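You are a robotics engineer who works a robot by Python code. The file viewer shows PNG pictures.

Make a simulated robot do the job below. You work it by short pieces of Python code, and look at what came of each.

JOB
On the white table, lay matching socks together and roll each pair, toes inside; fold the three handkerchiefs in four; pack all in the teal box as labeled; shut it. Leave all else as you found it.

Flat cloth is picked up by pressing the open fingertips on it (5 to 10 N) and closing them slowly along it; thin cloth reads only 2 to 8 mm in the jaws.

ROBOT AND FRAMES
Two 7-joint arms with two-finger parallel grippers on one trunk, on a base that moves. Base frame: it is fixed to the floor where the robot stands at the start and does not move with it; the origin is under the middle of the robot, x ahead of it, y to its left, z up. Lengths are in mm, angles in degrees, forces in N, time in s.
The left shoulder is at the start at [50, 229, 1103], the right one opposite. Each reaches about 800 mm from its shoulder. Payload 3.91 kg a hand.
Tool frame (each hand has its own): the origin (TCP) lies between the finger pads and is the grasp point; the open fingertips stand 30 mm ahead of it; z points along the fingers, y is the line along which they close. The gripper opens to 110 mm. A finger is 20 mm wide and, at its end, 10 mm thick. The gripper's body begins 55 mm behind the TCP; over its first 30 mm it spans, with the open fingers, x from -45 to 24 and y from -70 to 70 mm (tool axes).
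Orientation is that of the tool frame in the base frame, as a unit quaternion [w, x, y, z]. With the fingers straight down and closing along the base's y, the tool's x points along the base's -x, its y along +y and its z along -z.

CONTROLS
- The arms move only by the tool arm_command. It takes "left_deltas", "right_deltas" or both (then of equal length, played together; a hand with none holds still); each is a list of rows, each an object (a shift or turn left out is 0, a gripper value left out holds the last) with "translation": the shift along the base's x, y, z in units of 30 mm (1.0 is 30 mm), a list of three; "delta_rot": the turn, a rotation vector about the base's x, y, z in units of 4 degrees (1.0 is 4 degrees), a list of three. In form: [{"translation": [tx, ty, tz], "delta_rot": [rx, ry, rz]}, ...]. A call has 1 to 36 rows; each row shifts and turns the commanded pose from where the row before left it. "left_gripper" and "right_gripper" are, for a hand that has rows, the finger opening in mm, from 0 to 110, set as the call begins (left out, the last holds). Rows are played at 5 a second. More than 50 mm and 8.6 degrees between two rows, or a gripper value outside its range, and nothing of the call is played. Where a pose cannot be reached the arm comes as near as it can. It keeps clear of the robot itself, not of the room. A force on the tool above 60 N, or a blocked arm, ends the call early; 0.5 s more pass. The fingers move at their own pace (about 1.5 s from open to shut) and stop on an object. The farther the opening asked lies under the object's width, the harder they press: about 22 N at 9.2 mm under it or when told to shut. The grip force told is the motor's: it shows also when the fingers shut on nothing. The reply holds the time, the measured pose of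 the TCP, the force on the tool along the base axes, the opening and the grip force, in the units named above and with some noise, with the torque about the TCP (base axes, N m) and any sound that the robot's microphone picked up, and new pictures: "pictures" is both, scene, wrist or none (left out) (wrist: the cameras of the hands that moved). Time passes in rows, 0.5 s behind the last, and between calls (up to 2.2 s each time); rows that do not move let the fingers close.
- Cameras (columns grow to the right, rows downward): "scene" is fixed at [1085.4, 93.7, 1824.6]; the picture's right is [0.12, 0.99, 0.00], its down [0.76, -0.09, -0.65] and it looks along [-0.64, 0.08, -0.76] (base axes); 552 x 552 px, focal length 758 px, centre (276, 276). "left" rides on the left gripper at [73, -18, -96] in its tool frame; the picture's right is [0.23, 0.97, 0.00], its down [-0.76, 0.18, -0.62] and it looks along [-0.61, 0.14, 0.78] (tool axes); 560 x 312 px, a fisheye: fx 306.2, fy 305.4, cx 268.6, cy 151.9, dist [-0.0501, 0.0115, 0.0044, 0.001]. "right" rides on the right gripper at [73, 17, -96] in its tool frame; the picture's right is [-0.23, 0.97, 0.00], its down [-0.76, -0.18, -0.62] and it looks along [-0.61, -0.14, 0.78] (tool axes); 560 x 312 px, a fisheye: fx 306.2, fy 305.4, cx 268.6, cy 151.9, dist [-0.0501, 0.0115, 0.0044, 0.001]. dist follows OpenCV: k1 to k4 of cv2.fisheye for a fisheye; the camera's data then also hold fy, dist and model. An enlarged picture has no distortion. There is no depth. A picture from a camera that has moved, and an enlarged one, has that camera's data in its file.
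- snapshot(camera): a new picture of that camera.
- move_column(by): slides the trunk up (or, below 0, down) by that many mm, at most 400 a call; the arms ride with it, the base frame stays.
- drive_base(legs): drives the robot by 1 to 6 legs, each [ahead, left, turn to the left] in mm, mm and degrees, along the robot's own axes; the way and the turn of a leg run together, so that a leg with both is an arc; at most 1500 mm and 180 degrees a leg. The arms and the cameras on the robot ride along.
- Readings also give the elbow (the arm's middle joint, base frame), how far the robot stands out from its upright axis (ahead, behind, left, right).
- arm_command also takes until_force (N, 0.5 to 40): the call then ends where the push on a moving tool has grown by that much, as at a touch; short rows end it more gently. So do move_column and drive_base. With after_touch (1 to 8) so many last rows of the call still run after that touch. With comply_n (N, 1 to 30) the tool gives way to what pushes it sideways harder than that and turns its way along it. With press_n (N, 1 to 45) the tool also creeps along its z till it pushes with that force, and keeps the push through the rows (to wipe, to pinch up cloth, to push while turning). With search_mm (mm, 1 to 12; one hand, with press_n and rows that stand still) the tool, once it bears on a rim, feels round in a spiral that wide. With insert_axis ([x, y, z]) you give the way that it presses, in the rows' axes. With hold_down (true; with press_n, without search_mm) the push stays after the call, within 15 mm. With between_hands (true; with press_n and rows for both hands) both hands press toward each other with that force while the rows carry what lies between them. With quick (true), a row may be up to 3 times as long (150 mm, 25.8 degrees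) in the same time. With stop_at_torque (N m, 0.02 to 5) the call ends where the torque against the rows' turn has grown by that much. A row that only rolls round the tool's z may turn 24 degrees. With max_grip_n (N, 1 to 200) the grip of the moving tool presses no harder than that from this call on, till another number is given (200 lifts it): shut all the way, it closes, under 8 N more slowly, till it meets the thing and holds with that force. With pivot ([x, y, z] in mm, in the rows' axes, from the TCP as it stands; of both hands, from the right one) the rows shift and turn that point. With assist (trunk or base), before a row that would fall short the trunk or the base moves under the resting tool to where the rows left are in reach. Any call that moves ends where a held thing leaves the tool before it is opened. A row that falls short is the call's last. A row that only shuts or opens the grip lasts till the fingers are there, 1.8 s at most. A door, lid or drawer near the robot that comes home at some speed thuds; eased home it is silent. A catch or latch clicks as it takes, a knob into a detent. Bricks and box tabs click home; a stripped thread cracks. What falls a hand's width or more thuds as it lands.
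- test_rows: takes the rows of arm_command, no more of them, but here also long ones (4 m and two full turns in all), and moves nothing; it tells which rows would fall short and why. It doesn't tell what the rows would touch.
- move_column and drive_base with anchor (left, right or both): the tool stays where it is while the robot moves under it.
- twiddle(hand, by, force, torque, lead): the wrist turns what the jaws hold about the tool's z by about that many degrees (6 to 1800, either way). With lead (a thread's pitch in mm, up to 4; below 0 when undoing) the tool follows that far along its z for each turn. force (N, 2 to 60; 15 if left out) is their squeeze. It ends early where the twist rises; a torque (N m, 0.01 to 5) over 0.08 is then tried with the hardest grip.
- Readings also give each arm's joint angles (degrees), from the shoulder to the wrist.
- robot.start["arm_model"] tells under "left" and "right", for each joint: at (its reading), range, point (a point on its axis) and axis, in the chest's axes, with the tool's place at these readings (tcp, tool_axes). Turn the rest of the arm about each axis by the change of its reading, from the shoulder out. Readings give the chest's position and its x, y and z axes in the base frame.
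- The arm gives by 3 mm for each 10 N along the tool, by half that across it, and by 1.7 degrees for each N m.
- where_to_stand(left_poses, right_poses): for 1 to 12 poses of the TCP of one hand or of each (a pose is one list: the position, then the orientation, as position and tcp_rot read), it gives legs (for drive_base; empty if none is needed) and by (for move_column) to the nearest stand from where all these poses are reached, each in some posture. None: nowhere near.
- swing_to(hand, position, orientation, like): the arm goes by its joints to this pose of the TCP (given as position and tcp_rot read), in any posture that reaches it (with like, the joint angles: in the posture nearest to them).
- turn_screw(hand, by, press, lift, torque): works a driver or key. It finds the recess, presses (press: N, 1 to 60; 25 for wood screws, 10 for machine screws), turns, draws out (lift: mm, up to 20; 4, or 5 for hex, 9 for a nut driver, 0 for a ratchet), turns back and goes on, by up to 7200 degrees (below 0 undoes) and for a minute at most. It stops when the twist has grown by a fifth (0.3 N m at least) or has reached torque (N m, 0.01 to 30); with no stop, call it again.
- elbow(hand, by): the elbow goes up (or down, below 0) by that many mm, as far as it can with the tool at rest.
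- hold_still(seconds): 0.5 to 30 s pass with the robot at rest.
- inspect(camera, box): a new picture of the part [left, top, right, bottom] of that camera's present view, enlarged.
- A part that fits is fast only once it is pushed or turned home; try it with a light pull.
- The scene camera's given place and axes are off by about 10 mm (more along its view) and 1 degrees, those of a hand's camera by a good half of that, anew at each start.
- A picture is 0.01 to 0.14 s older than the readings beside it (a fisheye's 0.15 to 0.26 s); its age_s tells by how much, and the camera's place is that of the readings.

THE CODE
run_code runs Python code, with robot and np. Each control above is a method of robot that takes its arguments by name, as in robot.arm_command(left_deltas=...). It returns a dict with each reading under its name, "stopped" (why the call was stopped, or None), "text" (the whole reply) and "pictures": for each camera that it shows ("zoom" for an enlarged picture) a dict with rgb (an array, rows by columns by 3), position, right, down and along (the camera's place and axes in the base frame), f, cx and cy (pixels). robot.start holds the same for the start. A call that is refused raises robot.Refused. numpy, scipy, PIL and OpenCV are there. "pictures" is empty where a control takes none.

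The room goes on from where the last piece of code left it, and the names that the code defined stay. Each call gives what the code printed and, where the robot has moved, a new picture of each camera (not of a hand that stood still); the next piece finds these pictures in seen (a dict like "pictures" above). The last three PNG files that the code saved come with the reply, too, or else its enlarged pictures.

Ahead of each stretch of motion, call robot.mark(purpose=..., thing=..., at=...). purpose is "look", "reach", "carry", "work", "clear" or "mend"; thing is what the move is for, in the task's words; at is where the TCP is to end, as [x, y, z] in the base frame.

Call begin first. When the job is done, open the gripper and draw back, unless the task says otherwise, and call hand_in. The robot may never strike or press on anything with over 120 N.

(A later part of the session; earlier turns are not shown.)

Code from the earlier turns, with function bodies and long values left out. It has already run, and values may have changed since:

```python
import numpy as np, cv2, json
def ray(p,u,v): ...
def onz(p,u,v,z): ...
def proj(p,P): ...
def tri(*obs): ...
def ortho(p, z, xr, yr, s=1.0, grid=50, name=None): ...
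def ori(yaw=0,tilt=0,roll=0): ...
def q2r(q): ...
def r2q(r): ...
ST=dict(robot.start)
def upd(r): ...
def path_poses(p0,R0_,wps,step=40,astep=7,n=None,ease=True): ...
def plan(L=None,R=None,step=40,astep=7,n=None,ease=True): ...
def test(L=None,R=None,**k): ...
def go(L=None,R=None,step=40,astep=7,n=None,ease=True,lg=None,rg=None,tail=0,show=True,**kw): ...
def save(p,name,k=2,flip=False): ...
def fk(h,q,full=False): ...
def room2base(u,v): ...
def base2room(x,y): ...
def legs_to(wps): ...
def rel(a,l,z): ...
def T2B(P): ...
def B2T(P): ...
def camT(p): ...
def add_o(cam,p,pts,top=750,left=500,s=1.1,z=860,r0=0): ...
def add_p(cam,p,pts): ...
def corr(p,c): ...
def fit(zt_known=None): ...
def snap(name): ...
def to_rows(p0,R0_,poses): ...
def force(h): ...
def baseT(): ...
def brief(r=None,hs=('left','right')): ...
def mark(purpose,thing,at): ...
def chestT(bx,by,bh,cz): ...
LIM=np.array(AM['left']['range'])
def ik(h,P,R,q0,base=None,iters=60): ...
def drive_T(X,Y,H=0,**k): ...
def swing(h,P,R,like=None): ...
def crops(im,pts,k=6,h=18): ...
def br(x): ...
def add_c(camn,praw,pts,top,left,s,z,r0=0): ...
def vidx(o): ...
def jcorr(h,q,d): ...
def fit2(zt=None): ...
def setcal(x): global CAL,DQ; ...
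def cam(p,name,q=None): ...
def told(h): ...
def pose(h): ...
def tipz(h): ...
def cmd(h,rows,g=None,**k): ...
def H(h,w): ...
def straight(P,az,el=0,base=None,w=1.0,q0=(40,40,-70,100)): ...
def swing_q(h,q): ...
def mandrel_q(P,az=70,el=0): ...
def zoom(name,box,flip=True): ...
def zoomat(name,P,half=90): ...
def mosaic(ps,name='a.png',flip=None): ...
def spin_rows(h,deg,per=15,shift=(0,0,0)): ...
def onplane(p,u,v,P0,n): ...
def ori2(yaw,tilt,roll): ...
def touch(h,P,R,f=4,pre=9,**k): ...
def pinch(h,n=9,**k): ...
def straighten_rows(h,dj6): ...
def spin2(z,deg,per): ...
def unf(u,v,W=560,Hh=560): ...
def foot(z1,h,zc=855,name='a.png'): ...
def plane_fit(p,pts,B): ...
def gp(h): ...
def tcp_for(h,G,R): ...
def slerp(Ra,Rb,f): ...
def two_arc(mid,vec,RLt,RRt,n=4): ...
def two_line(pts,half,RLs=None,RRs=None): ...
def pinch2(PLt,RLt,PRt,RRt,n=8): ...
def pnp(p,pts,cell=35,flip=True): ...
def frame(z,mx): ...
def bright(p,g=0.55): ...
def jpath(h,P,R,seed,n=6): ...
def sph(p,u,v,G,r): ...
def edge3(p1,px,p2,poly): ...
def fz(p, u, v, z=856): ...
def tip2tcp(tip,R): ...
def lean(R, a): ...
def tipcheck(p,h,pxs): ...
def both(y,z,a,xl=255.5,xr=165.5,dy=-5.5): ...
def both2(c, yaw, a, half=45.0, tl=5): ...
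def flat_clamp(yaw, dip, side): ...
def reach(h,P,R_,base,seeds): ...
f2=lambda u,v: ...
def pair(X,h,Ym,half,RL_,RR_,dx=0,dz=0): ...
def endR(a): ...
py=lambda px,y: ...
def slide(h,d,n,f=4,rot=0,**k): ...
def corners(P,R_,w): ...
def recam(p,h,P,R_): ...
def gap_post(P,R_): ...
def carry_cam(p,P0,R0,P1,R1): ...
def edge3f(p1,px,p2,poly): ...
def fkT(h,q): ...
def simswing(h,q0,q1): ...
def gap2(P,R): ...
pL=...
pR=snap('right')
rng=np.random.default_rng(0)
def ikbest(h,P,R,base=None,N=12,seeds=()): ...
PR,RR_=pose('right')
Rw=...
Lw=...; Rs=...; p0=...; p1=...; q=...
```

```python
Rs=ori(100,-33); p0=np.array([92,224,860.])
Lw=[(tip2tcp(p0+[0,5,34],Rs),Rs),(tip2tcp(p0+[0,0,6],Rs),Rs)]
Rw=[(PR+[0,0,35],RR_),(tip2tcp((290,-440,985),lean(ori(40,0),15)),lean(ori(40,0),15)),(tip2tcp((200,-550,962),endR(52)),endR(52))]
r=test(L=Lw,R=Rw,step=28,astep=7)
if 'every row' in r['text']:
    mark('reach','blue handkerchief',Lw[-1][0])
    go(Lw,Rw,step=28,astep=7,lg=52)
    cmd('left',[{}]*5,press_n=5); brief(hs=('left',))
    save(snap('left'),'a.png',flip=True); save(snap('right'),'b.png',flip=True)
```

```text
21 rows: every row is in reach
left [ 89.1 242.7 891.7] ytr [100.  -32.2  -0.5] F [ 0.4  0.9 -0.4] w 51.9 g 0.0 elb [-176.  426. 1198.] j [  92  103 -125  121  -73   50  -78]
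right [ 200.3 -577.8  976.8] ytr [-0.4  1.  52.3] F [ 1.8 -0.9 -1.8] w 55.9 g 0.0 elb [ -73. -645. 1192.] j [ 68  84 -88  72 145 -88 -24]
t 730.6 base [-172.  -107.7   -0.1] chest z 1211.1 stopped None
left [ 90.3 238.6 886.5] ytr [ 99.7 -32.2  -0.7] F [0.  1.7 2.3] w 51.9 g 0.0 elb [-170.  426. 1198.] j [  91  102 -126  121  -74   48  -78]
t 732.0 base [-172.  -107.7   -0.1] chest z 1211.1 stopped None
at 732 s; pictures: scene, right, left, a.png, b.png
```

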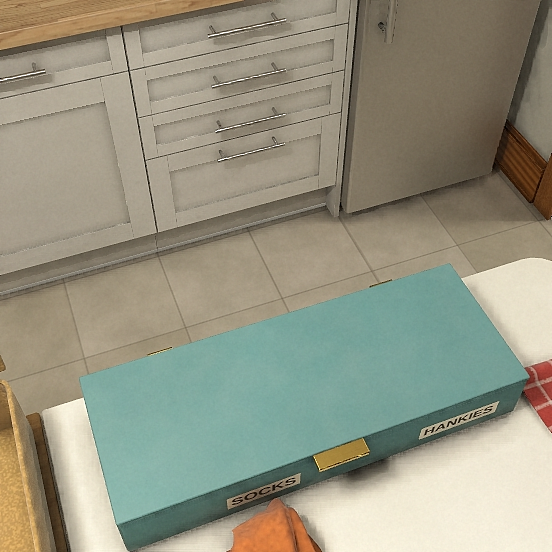

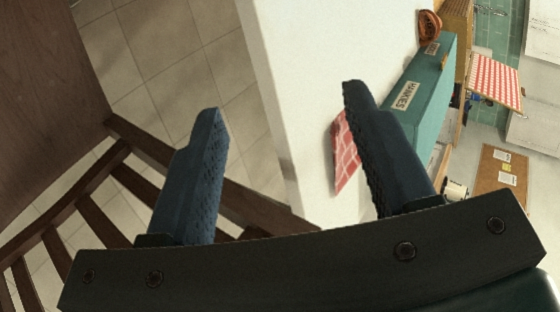

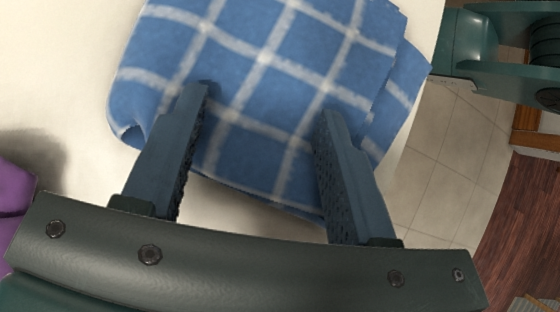

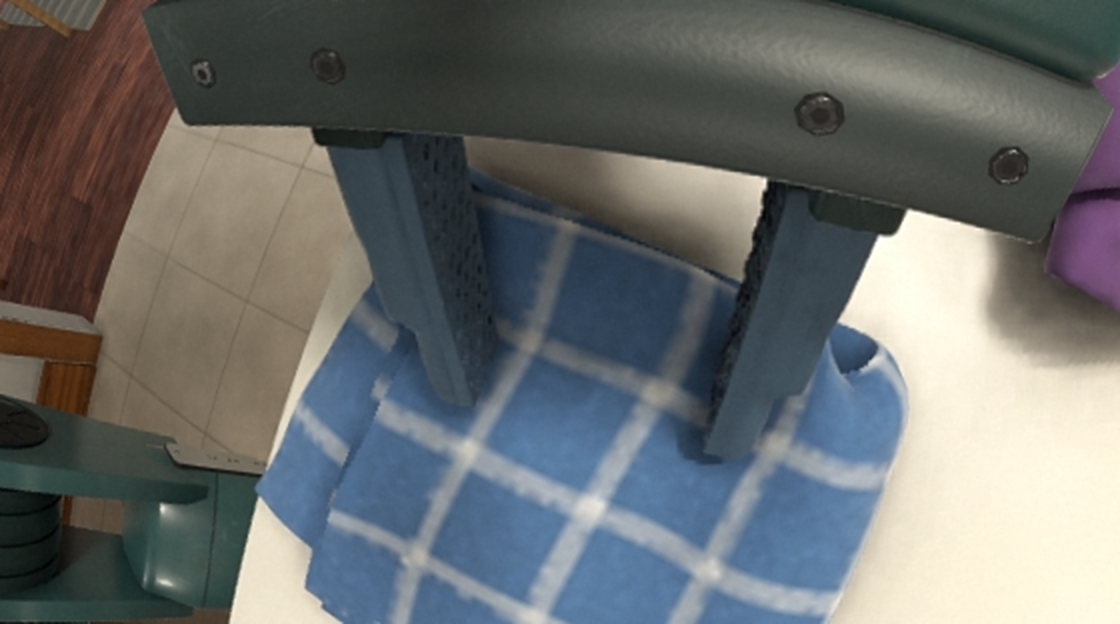

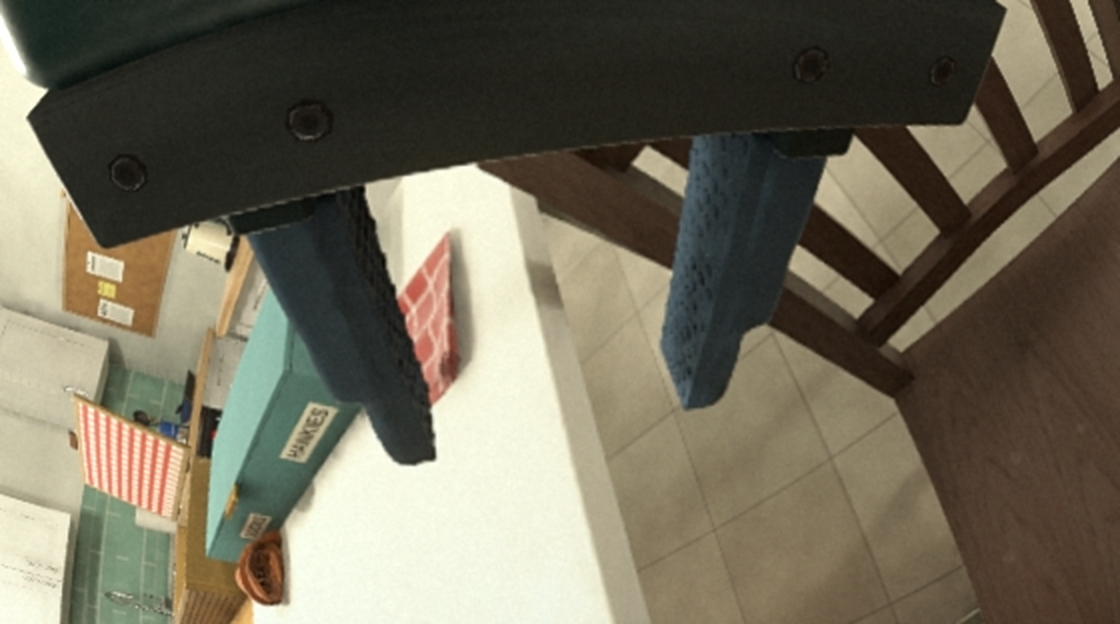

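```python
def slide_path(h,segs,f=5):
    P0=pose(h)[0]; rows=[]
    for d,n,rot in segs:
        d=np.array([d[0],d[1],0.]); dB=(np.array(T2B(P0+d))-np.array(T2B(P0)))/30/n
        rows+=[{'translation':[float(dB[0]),float(dB[1]),0.0],'delta_rot':[0,0,float(rot/4/n)]}]*n
    upd(robot.arm_command(**{h+'_deltas':rows},press_n=f)); brief(hs=(h,))
mark('mend','blue handkerchief',pose('left')[0]+[180,-616,0])
slide_path('left',[((0,0),2,0),((10,-12),2,0),((90,-190),12,0),((65,-200),12,0),((13,-110),7,0),((1,-14),2,0)])
pL=snap('left'); pR=snap('right'); save(pL,'a.png',flip=True); save(pR,'b.png',flip=True)
```

```text
Traceback (most recent call last):
  File "code293", line 8, in <module>
    slide_path('left',[((0,0),2,0),((10,-12),2,0),((90,-190),12,0),((65,-200),12,0),((13,-110),7,0),((1,-14),2,0)])
    ~~~~~~~~~~^^^^^^^^^^^^^^^^^^^^^^^^^^^^^^^^^^^^^^^^^^^^^^^^^^^^^^^^^^^^^^^^^^^^^^^^^^^^^^^^^^^^^^^^^^^^^^^^^^^^^
  File "code293", line 6, in slide_path
    upd(robot.arm_command(**{h+'_deltas':rows},press_n=f)); brief(hs=(h,))
        ~~~~~~~~~~~~~~~~~^^^^^^^^^^^^^^^^^^^^^^^^^^^^^^^^
Refused: the rows must be a list of 1 to 36 entries
at 732 s; pictures: none, as the robot has not moved
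```

```python
slide_path('left',[((0,0),2,0),((10,-12),2,0),((90,-190),11,0),((65,-200),11,0),((13,-110),7,0),((1,-14),2,0)])
pL=snap('left'); pR=snap('right'); save(pL,'a.png',flip=True); save(pR,'b.png',flip=True)
```

```text
left [ 272.5 -286.6  886.8] ytr [100.3 -32.9   0.3] F [-0.2  1.5  1.2] w 51.9 g 0.0 elb [ 176.   89. 1134.] j [  76   -2 -104   73  -98   42   -4]
t 739.5 base [-172.  -107.7   -0.1] chest z 1211.1 stopped None
at 739 s; pictures: scene, left, a.png, b.png
```

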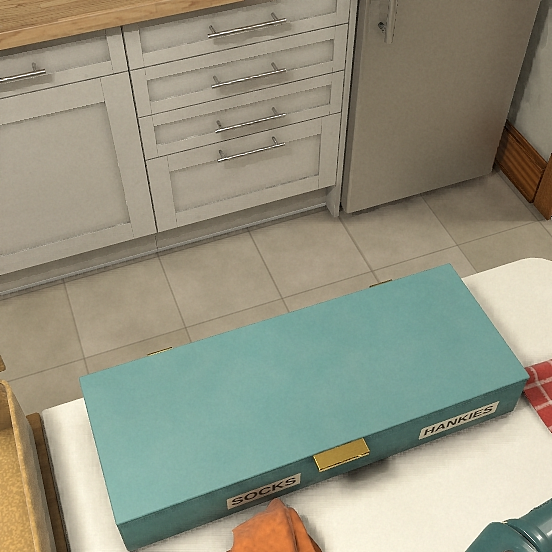

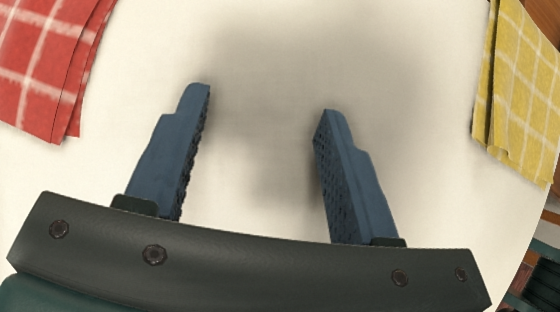

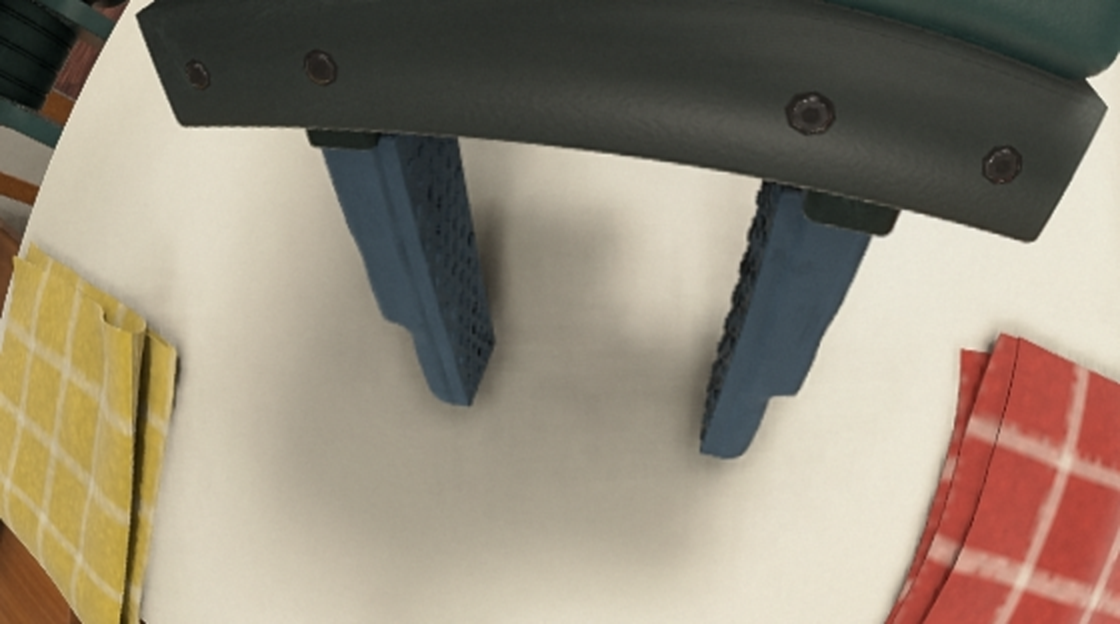

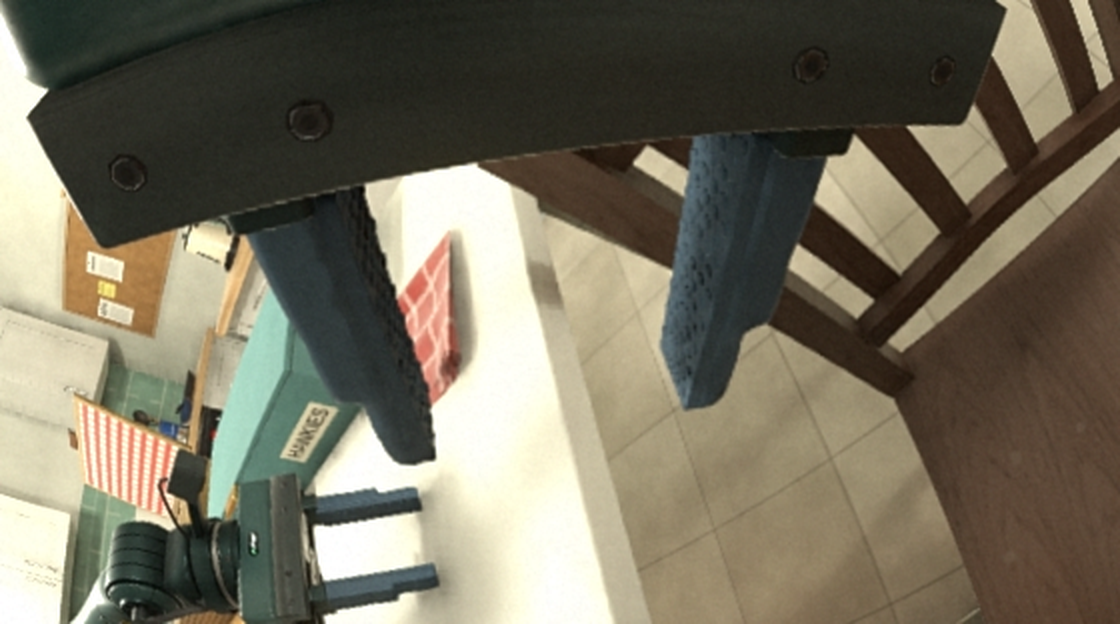

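```python
P,R=pose('left')
W=[(P+[0,10,35],R),(np.array([215,-130,1010.]),ori(100,0))]
mark('mend','blue handkerchief',W[-1][0])
go(W,step=28,tail=1)
pL=snap('left'); save(pL,'a.png',flip=True)
```

```text
left [ 213.4 -132.2 1011. ] ytr [100.   -0.2   0.6] F [0.4 0.8 0.5] w 51.9 g 0.0 elb [ 181.  159. 1259.] j [ 100   11 -102  100  -82   79    7]
t 742.0 base [-172.  -107.7   -0.1] chest z 1211.1 stopped None
at 742 s; pictures: scene, left, a.png
```

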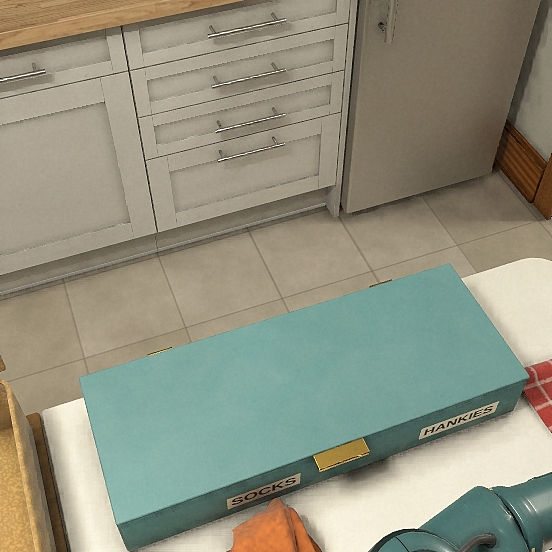

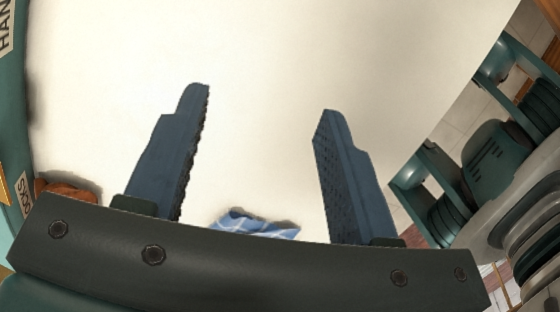

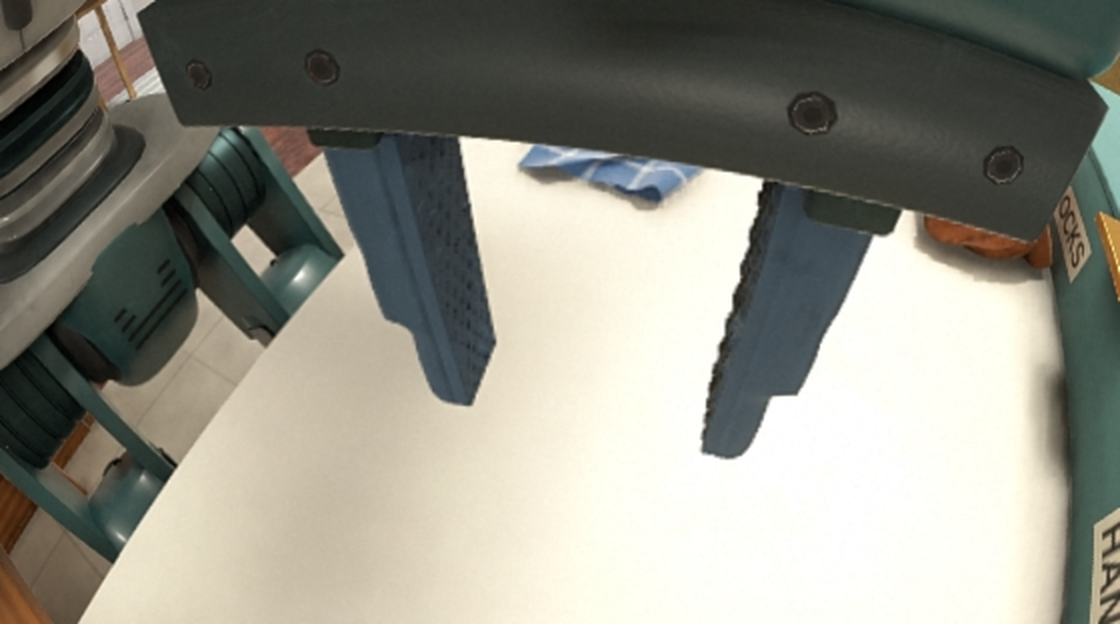

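```python
pTr1=pL
print([fz(pL,*u,z=858).round() for u in [(518,166),(657,202),(700,172)]])
W=[(np.array([160,80,1000.]),ori(95,0))]
mark('mend','blue handkerchief',W[-1][0])
go(W,step=30,tail=1)
pL=snap('left'); save(pL,'a.png',flip=True)
```

```text
[array([ 68.,  83., 858.]), array([166.,  82., 858.]), array([183., 124., 858.])]
left [158.5  80.  998.8] ytr [94.9 -0.1 -0.6] F [0.2 1.  0.6] w 51.9 g 0.1 elb [  71.  358. 1254.] j [ 105   54 -111  132  -91   78   -9]
t 744.3 base [-172.  -107.7   -0.1] chest z 1210.6 stopped None
at 744 s; pictures: scene, left, a.png
```

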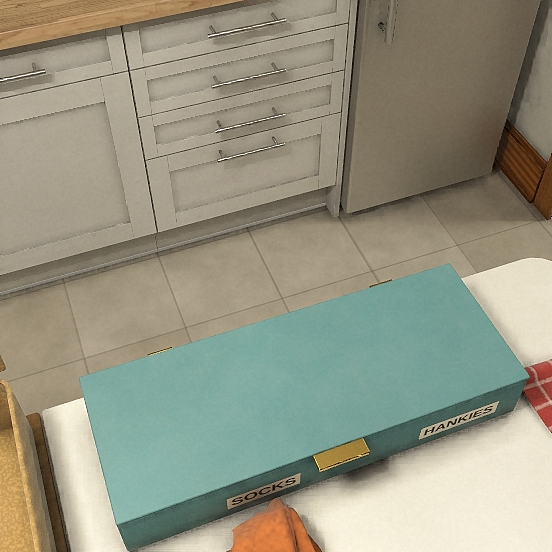

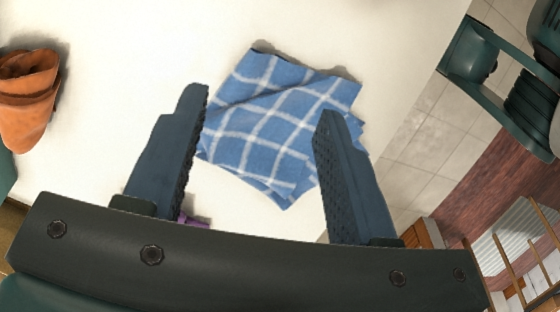

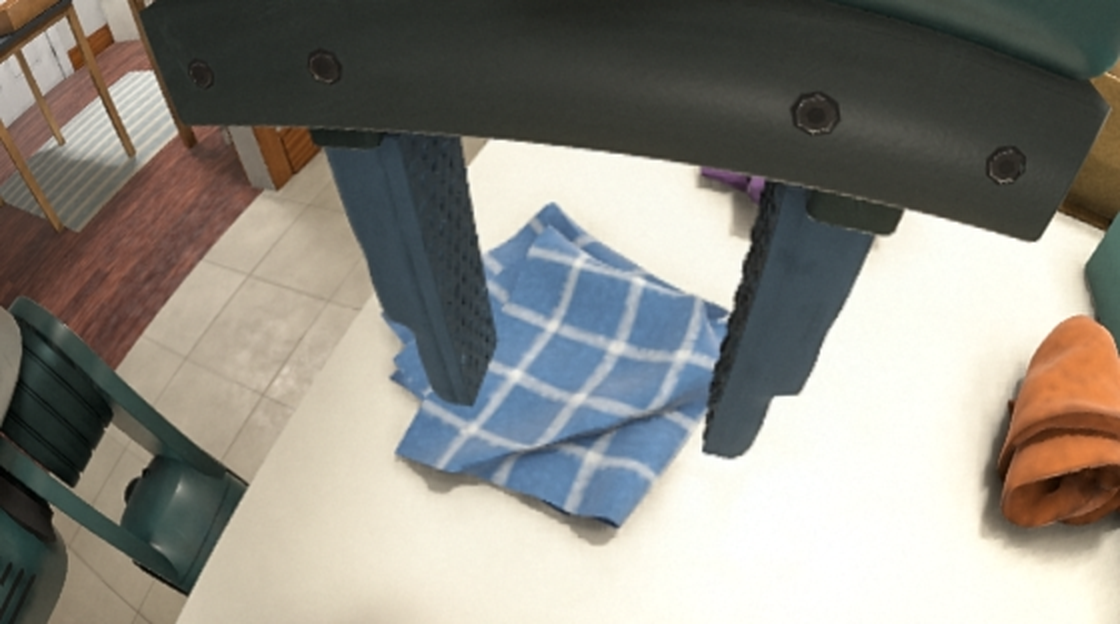

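```python
Zb=zoomat('left',[75,105,860],55); mosaic([Zb],'a.png')
print(tri((pTr1,*f2(518,166)),(pL,*f2(396,454))))
for u in [(396,454),(450,472),(500,485),(560,508),(618,527),(422,403),(390,378),(394,361),(383,314),(553,203)]: print(u,fz(pL,*u,z=860).round())
```

```text
(array([ 63.2,  91.1, 850.9]), [0.2, 0.2])
(396, 454) [ 68.  88. 860.]
(450, 472) [ 94.  89. 860.]
(500, 485) [116.  91. 860.]
(560, 508) [143.  89. 860.]
(618, 527) [168.  89. 860.]
(422, 403) [ 67. 116. 860.]
(390, 378) [ 46. 123. 860.]
(394, 361) [ 43. 132. 860.]
(383, 314) [ 23. 156. 860.]
(553, 203) [ 78. 262. 860.]
at 744 s; pictures: a.png
```

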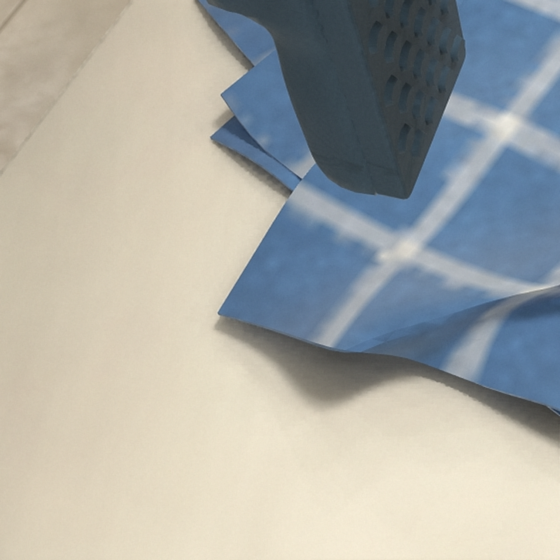

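```python
Rp=ori(180,0,0); Pp=tip2tcp([78,104,856],Rp)
W=[(np.array([110,95,975.]),ori(150,0)),(Pp+[0,0,28],Rp)]
r=test(L=W,step=25,astep=8)
if 'every row' in r['text']:
    mark('reach','blue handkerchief',Pp)
    go(W,step=25,astep=8,lg=23,tail=1)
    pL=snap('left'); save(pL,'a.png',flip=True)
    Zc=zoomat('left',[75,100,858],60); mosaic([Zc],'b.png')
```

```text
13 rows: every row is in reach
left [ 78.4 104.1 913.9] ytr [-179.8    1.3    0.6] F [0.4 0.9 0.6] w 22.9 g 0.1 elb [  38.  384. 1202.] j [  90   62 -120  143 -113   72   84]
t 747.5 base [-172.  -107.7   -0.1] chest z 1211.2 stopped None
at 748 s; pictures: scene, left, a.png, b.png
```

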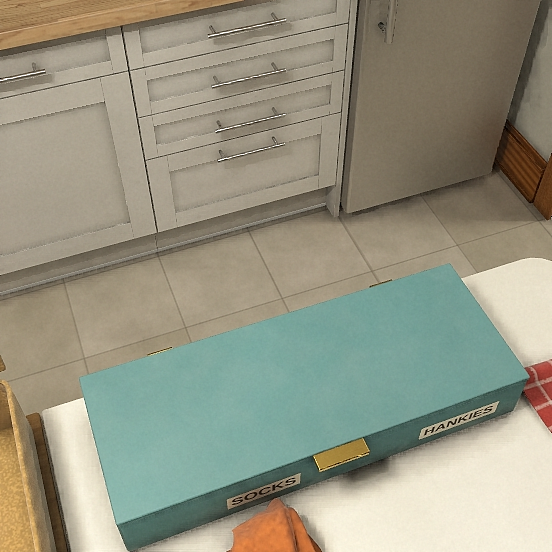

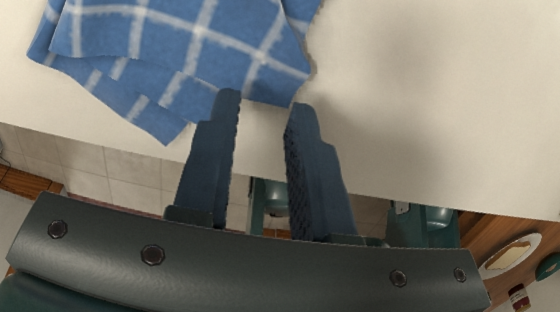

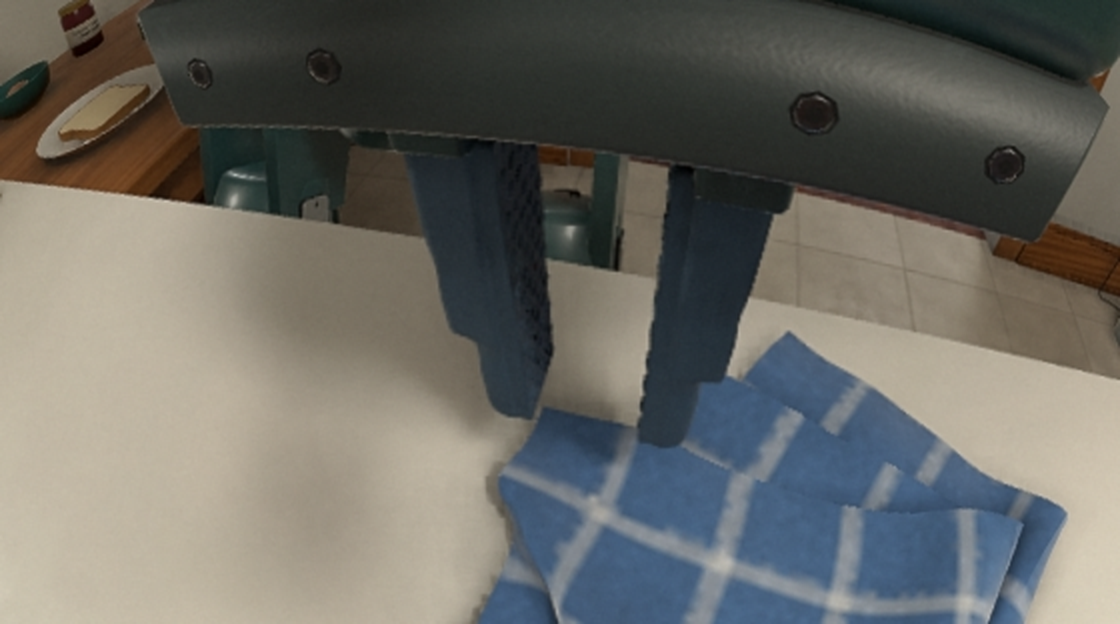

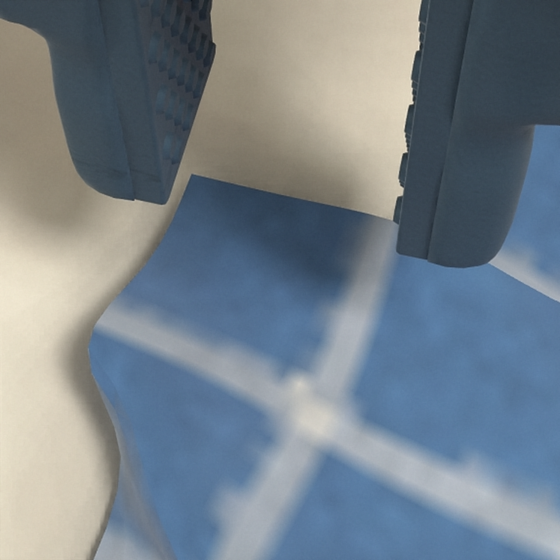

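```python
print(onz(Zc,*unf(191,174),856).round(1),onz(Zc,*unf(395,222),857).round(1),onz(Zc,*unf(140,272),859).round(1))
print(tri((Zc,*unf(191,174)),(Zb,*unf(218,315))))
P,R=pose('left')
for u in [(167,203),(398,252)]:
    print('tip',onz(Zc,*unf(*u),P[2]-30).round(1))
print(P+R.apply([10,11.5,30]),P+R.apply([10,-11.5,30]))
```

```text
[ 64.   85.2 856. ] [ 65.6 113.3 857. ] [ 81.   83.6 859. ]
(array([ 68.1,  86.9, 863.5]), [0.3, 0.3])
tip [ 84.5  90.1 883.9]
tip [ 84.6 115.5 883.9]
[ 87.7  92.3 883.8] [ 87.6 115.3 883.6]
at 748 s; pictures: none, as the robot has not moved
```

```python
Pp=tip2tcp([78,102,858],Rp)
go([(Pp,Rp)],step=10,show=False)
cmd('left',[{}]*5,press_n=7); brief(hs=('left',))
if force('left')[2]<4: cmd('left',[{}]*3,press_n=7); brief(hs=('left',))
cmd('left',[{}]*4,g=0,press_n=7); brief(hs=('left',))
Zc=zoomat('left',[78,102,862],60); mosaic([Zc],'b.png')
```

```text
left [ 77.7 101.9 884.9] ytr [179.9  -0.4  -0.3] F [0.3 1.3 6.8] w 22.9 g 0.1 elb [  49.  377. 1186.] j [  85   59 -122  141 -122   71   87]
t 749.9 base [-172.  -107.7   -0.1] chest z 1211.3 stopped None
left [ 77.5 102.1 885.1] ytr [180.   -0.5  -0.4] F [0.5 2.4 6.8] w 0.0 g 17.7 elb [  49.  377. 1186.] j [  85   59 -122  141 -122   71   87]
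t 751.7 base [-172.  -107.7   -0.1] chest z 1211.2 stopped None
at 752 s; pictures: scene, left, b.png
```

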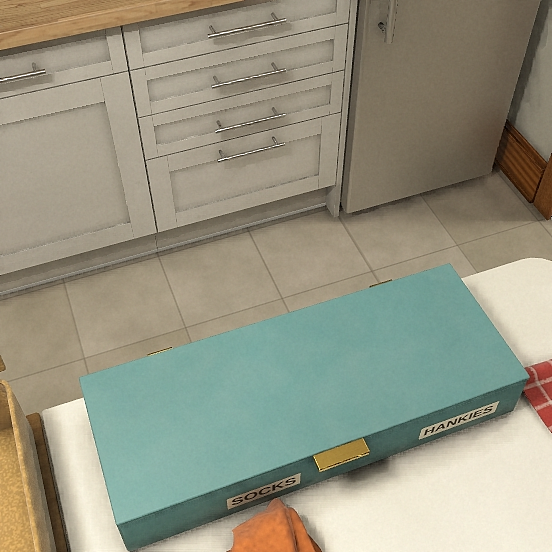

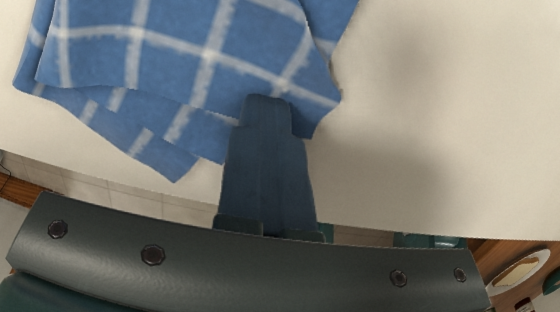

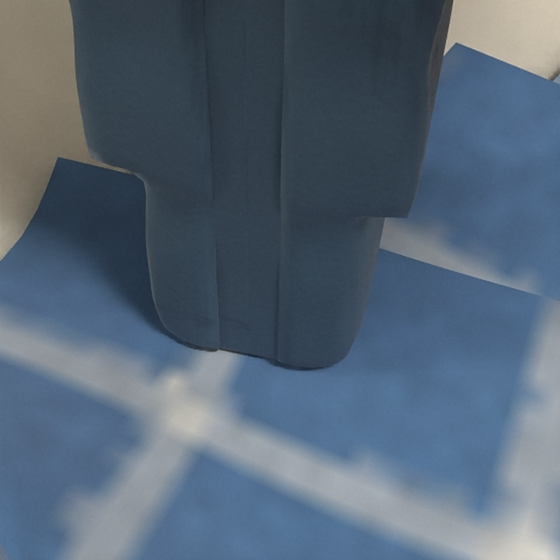

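```python
mark('mend','blue handkerchief',pose('left')[0]+[8,-28,0])
slide('left',[8,-28,0],6,f=6)
P,R=pose('left')
go([(P+[0,0,26],R)],step=13,show=False)
cmd('left',[{}]*2,g=36); brief(hs=('left',))
pL=snap('left'); save(pL,'a.png',flip=True)
```

```text
left [ 85.5  74.1 885.1] ytr [180.   -0.3  -0.4] F [0.1 2.5 6. ] w 0.0 g 17.2 elb [  79.  354. 1179.] j [  84   52 -119  139 -120   72   92]
t 753.3 base [-172.  -107.7   -0.1] chest z 1211.2 stopped None
left [ 85.5  74.1 909.8] ytr [179.8  -0.3  -0.3] F [0.3 0.9 0.4] w 35.9 g 0.1 elb [  75.  358. 1191.] j [  87   53 -116  141 -115   75   91]
t 755.7 base [-172.  -107.7   -0.1] chest z 1211.2 stopped None
at 756 s; pictures: scene, left, a.png
```

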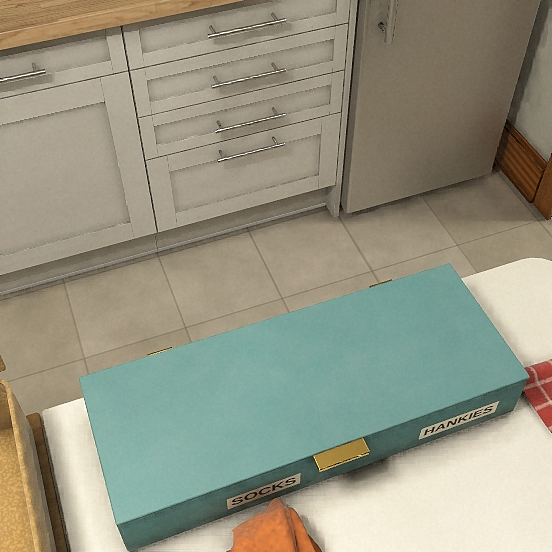

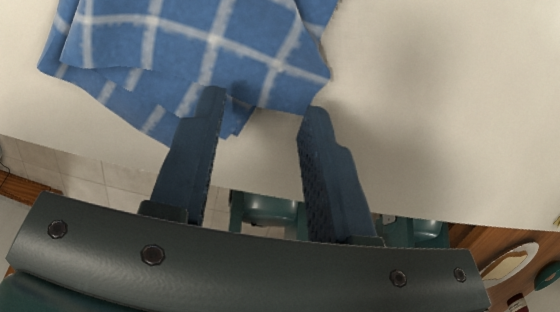

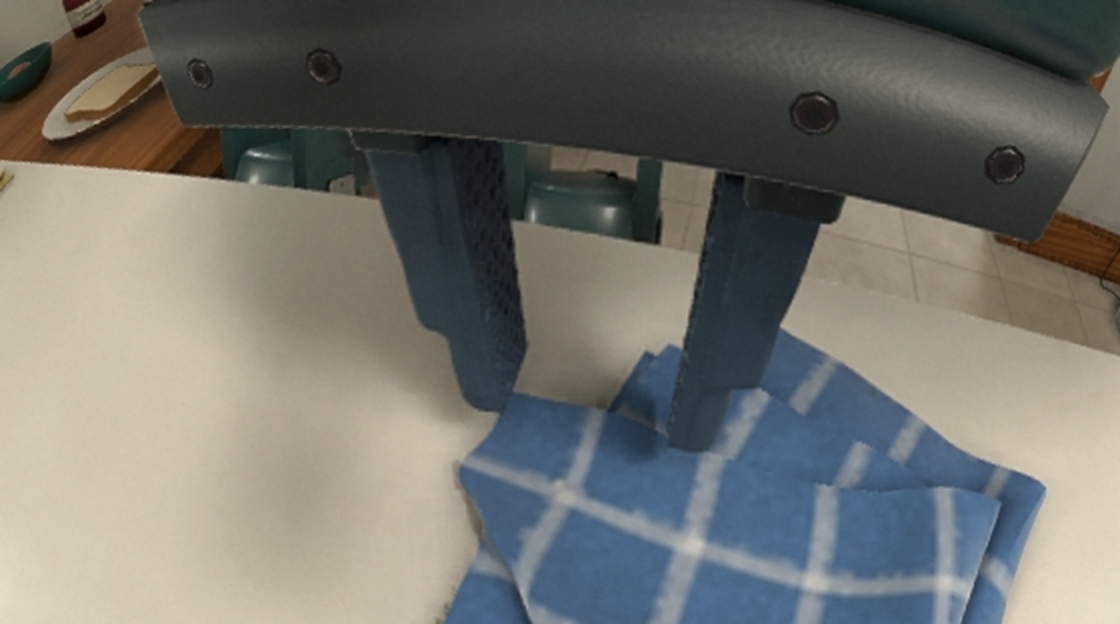

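```python
for u in [(513,393),(645,353),(783,330),(1046,487),(460,465)]: print(u,fz(pL,*u,z=858).round())
Rp=ori(180,0,0); P,R=pose('left')
W=[(tip2tcp([105,112,882],Rp),Rp),(tip2tcp([112,125,862],Rp),Rp)]
r=test(L=W+[(tip2tcp([200,-60,856],Rp),Rp),(tip2tcp([262,-262,856],Rp),Rp)])
if 'every row' in r['text']:
    mark('mend','blue handkerchief',tip2tcp([262,-262,856],Rp))
    go(W,step=16,lg=56,show=False)
    cmd('left',[{}]*6,press_n=8); brief(hs=('left',))
    if force('left')[2]<5: cmd('left',[{}]*3,press_n=8); brief(hs=('left',))
    slide_path('left',[((3,-5),1,0),((75,-130),14,0),((3,-5),1,0)],f=8)
    pL=snap('left'); save(pL,'a.png',flip=True)
```

```text
(513, 393) [ 75.  49. 858.]
(645, 353) [ 53.  82. 858.]
(783, 330) [ 34. 124. 858.]
(1046, 487) [ 78. 222. 858.]
(460, 465) [100.  41. 858.]
15 rows: every row is in reach
left [112.5 125.4 885.6] ytr [179.8   0.1   0.5] F [0.1 1.  8.5] w 55.9 g 0.1 elb [  28.  390. 1190.] j [  85   64 -118  135 -115   69   75]
t 758.7 base [-172.  -107.7   -0.1] chest z 1211.3 stopped None
left [193.7 -13.4 886.5] ytr [179.9   0.4   0.4] F [-0.7  2.7  7.7] w 55.6 g 0.0 elb [ 146.  268. 1167.] j [  82   32 -107  113 -105   74   83]
t 762.3 base [-172.  -107.7   -0.1] chest z 1211.2 stopped None
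at 762 s; pictures: scene, left, a.png
```

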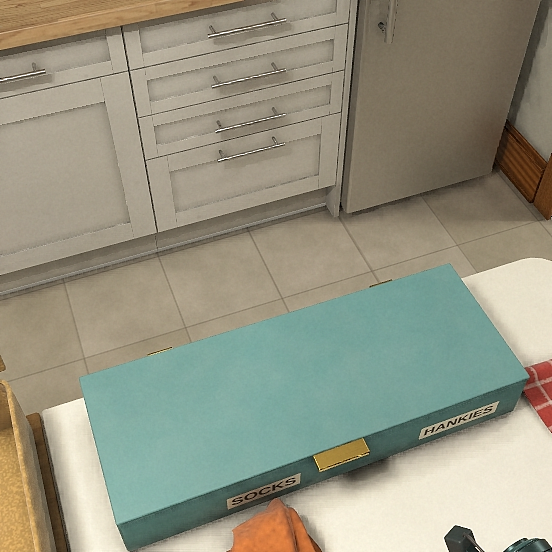

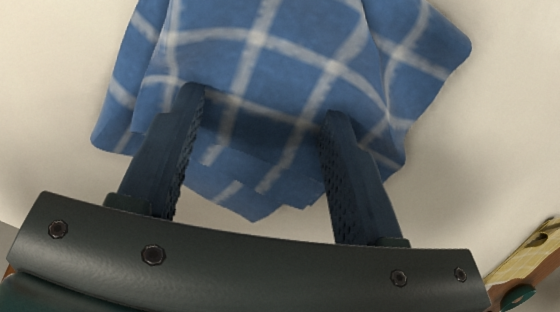

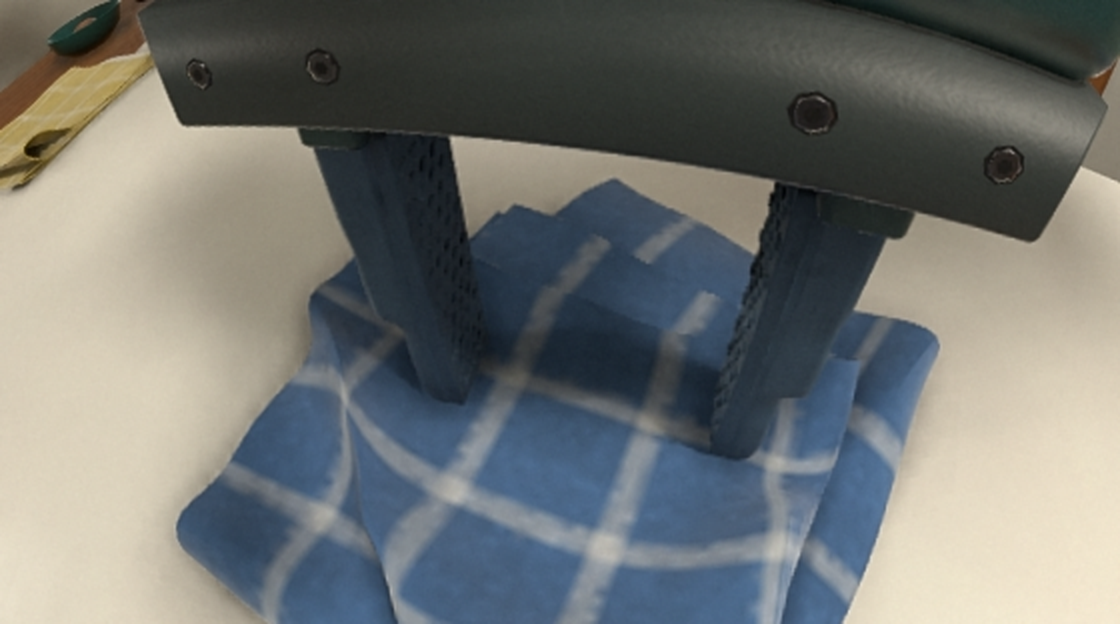

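```python
slide_path('left',[((2,-5),1,0),((62,-234),22,0),((1,-5),1,0)],f=8)
pL=snap('left'); save(pL,'a.png',flip=True)
for u in [(615,180),(515,207),(938,340),(178,530),(312,298)]: print(u,fz(pL,*u,z=858).round())
```

```text
left [ 261.4 -257.1  887. ] ytr [179.9   0.4   0.5] F [-0.2  3.3  9. ] w 55.4 g 0.0 elb [ 161.   17. 1141.] j [ 77 -16 -99  57 -98  78  73]
t 767.5 base [-172.  -107.7   -0.1] chest z 1211.4 stopped None
(615, 180) [ 177. -269.  858.]
(515, 207) [ 197. -297.  858.]
(938, 340) [ 222. -164.  858.]
(178, 530) [ 325. -348.  858.]
(312, 298) [ 246. -345.  858.]
at 768 s; pictures: scene, left, a.png
```

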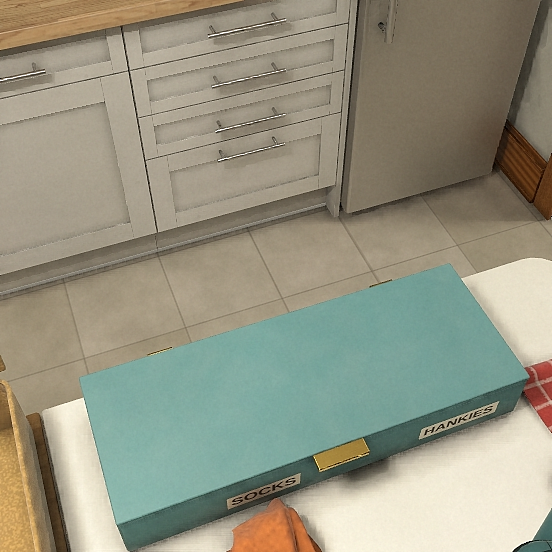

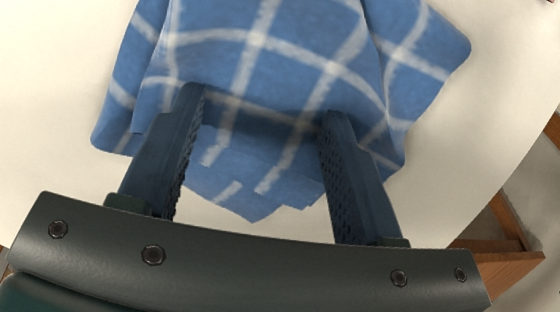

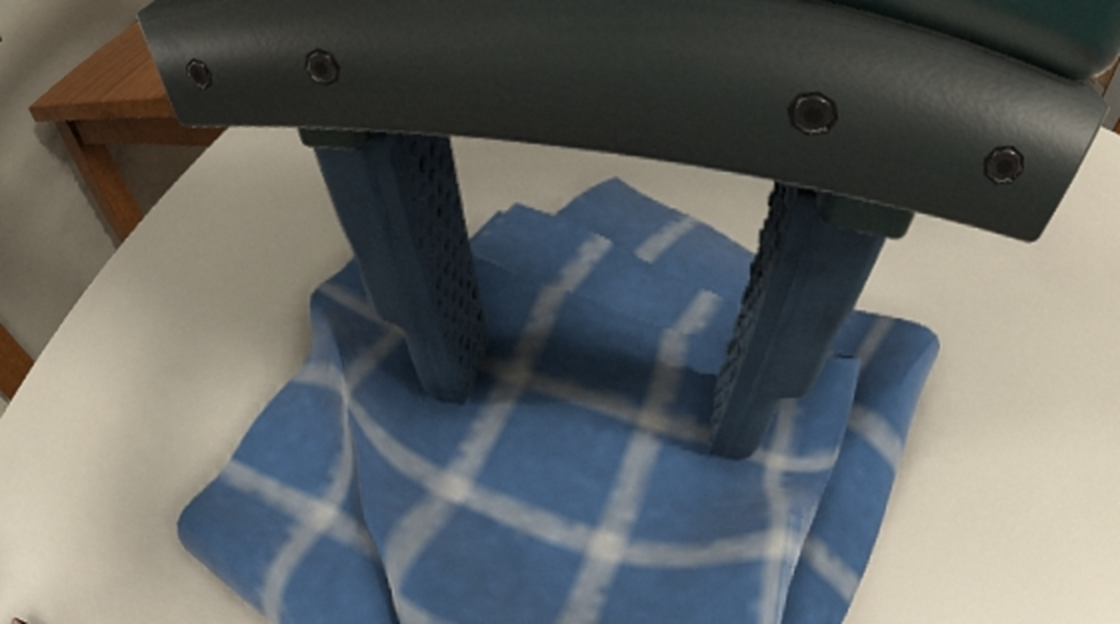

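```python
q=np.array(ST['right_joint angles'])
seq=[((250,-400,950),lean(ori(30,0),20)),((275,-272,860),ori(45,0)),((275,-402,856),ori(45,0)),((232,-484,877),endR(70)),((232,-447,855),endR(75)),((235,-420,960),endR(50)),((245,-340,1110),lean(ori(45,0),25)),((255,-270,1262),ori(90,15))]
seq+=[((190,-450,1165),ori(90,0)),((178,-450,1101),ori(90,0)),((392,-450,961),ori(90,0)),((290,-447,917),ori(90,0,-21)),((232,-446,869),ori(90,0,-28))]
for tip,R in seq:
    q,e,el=ik('right',tip2tcp(tip,R),R,q,iters=150); print(tip,np.round(q).astype(int),round(e,1),el.round())
PL,RL=pose('left')
Lw=[(PL+[0,0,35],RL),(np.array([250,-150,1000.]),ori(140,-25)),(np.array([240,-40,1075.]),ori(90,-62))]
Rw=[(tip2tcp((215,-520,965),endR(45)),endR(45)),(tip2tcp((250,-400,950),lean(ori(30,0),20)),lean(ori(30,0),20)),(tip2tcp((275,-285,905),ori(45,0)),ori(45,0))]
test(L=Lw,R=Rw,step=28,astep=7);
```

```text
(250, -400, 950) [ 78  72 -86 106 102 -73   0] 0.2 [  -9. -625. 1189.]
(275, -272, 860) [ 76  40 -96 100  77 -77  17] 0.0 [ 121. -520. 1150.]
(275, -402, 856) [ 76  57 -97  99  79 -73  -1] 0.0 [  56. -587. 1165.]
(232, -484, 877) [ 51  65 -84  53 161 -90 -36] 0.0 [  -5. -609. 1118.]
(232, -447, 855) [ 45  60 -80  52 163 -89 -38] 0.1 [  -0. -596. 1092.]
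(235, -420, 960) [  86   79 -105   92  142  -67   -7] 0.0 [ -45. -637. 1200.]
(245, -340, 1110) [108  67 -93 108 119 -83  -3] 0.0 [  12. -614. 1253.]
(255, -270, 1262) [ 120   43  -83   90  123 -104  -33] 0.1 [  85. -532. 1336.]
(190, -450, 1165) [ 120   72  -91  112  110 -112  -47] 0.0 [ -24. -626. 1268.]
(178, -450, 1101) [ 110   78  -90  120  104 -105  -46] 0.2 [ -44. -636. 1240.]
(392, -450, 961) [ 90  46 -96  68  92 -84 -68] 0.1 [ 108. -545. 1210.]
(290, -447, 917) [  85   73 -101  115   66  -61  -42] 0.3 [ -17. -629. 1198.]
(232, -446, 869) [  75   82 -107  126   41  -51  -26] 0.0 [ -62. -641. 1190.]
20 rows: every row is in reach
at 768 s; pictures: scene
```

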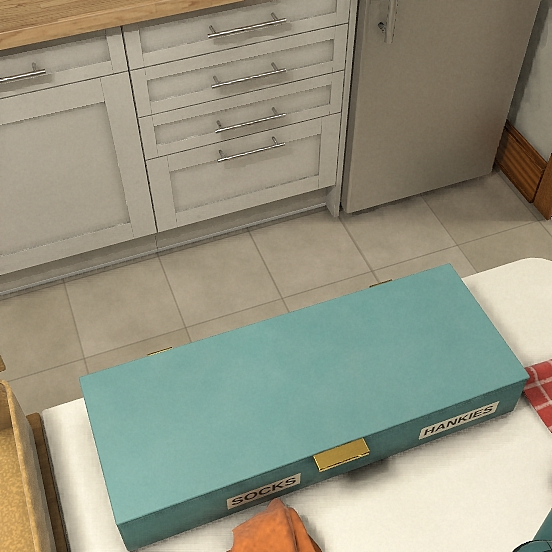

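```python
mark('mend','blue handkerchief',Rw[-1][0])
go(Lw,Rw,step=28,astep=7,lg=28,rg=50,tail=1)
pR=snap('right'); pL=snap('left'); save(pR,'a.png',flip=True); save(pL,'b.png',flip=True)
```

```text
left [ 241.3  -38.  1073.7] ytr [ 89.3 -62.9  -2.3] F [ 0.4  0.6 -0.4] w 28.6 g 0.0 elb [  57.  369. 1166.] j [ 75  57 -82 115 -53  41 -55]
right [ 276.7 -279.   936.1] ytr [44.5  0.   0.7] F [-0.3 -0.2  0.2] w 49.8 g 0.0 elb [ 117. -530. 1172.] j [ 81  42 -94 103  82 -83  16]
t 772.2 base [-172.  -107.7   -0.1] chest z 1211.3 stopped None
at 772 s; pictures: scene, right, left, a.png, b.png
```

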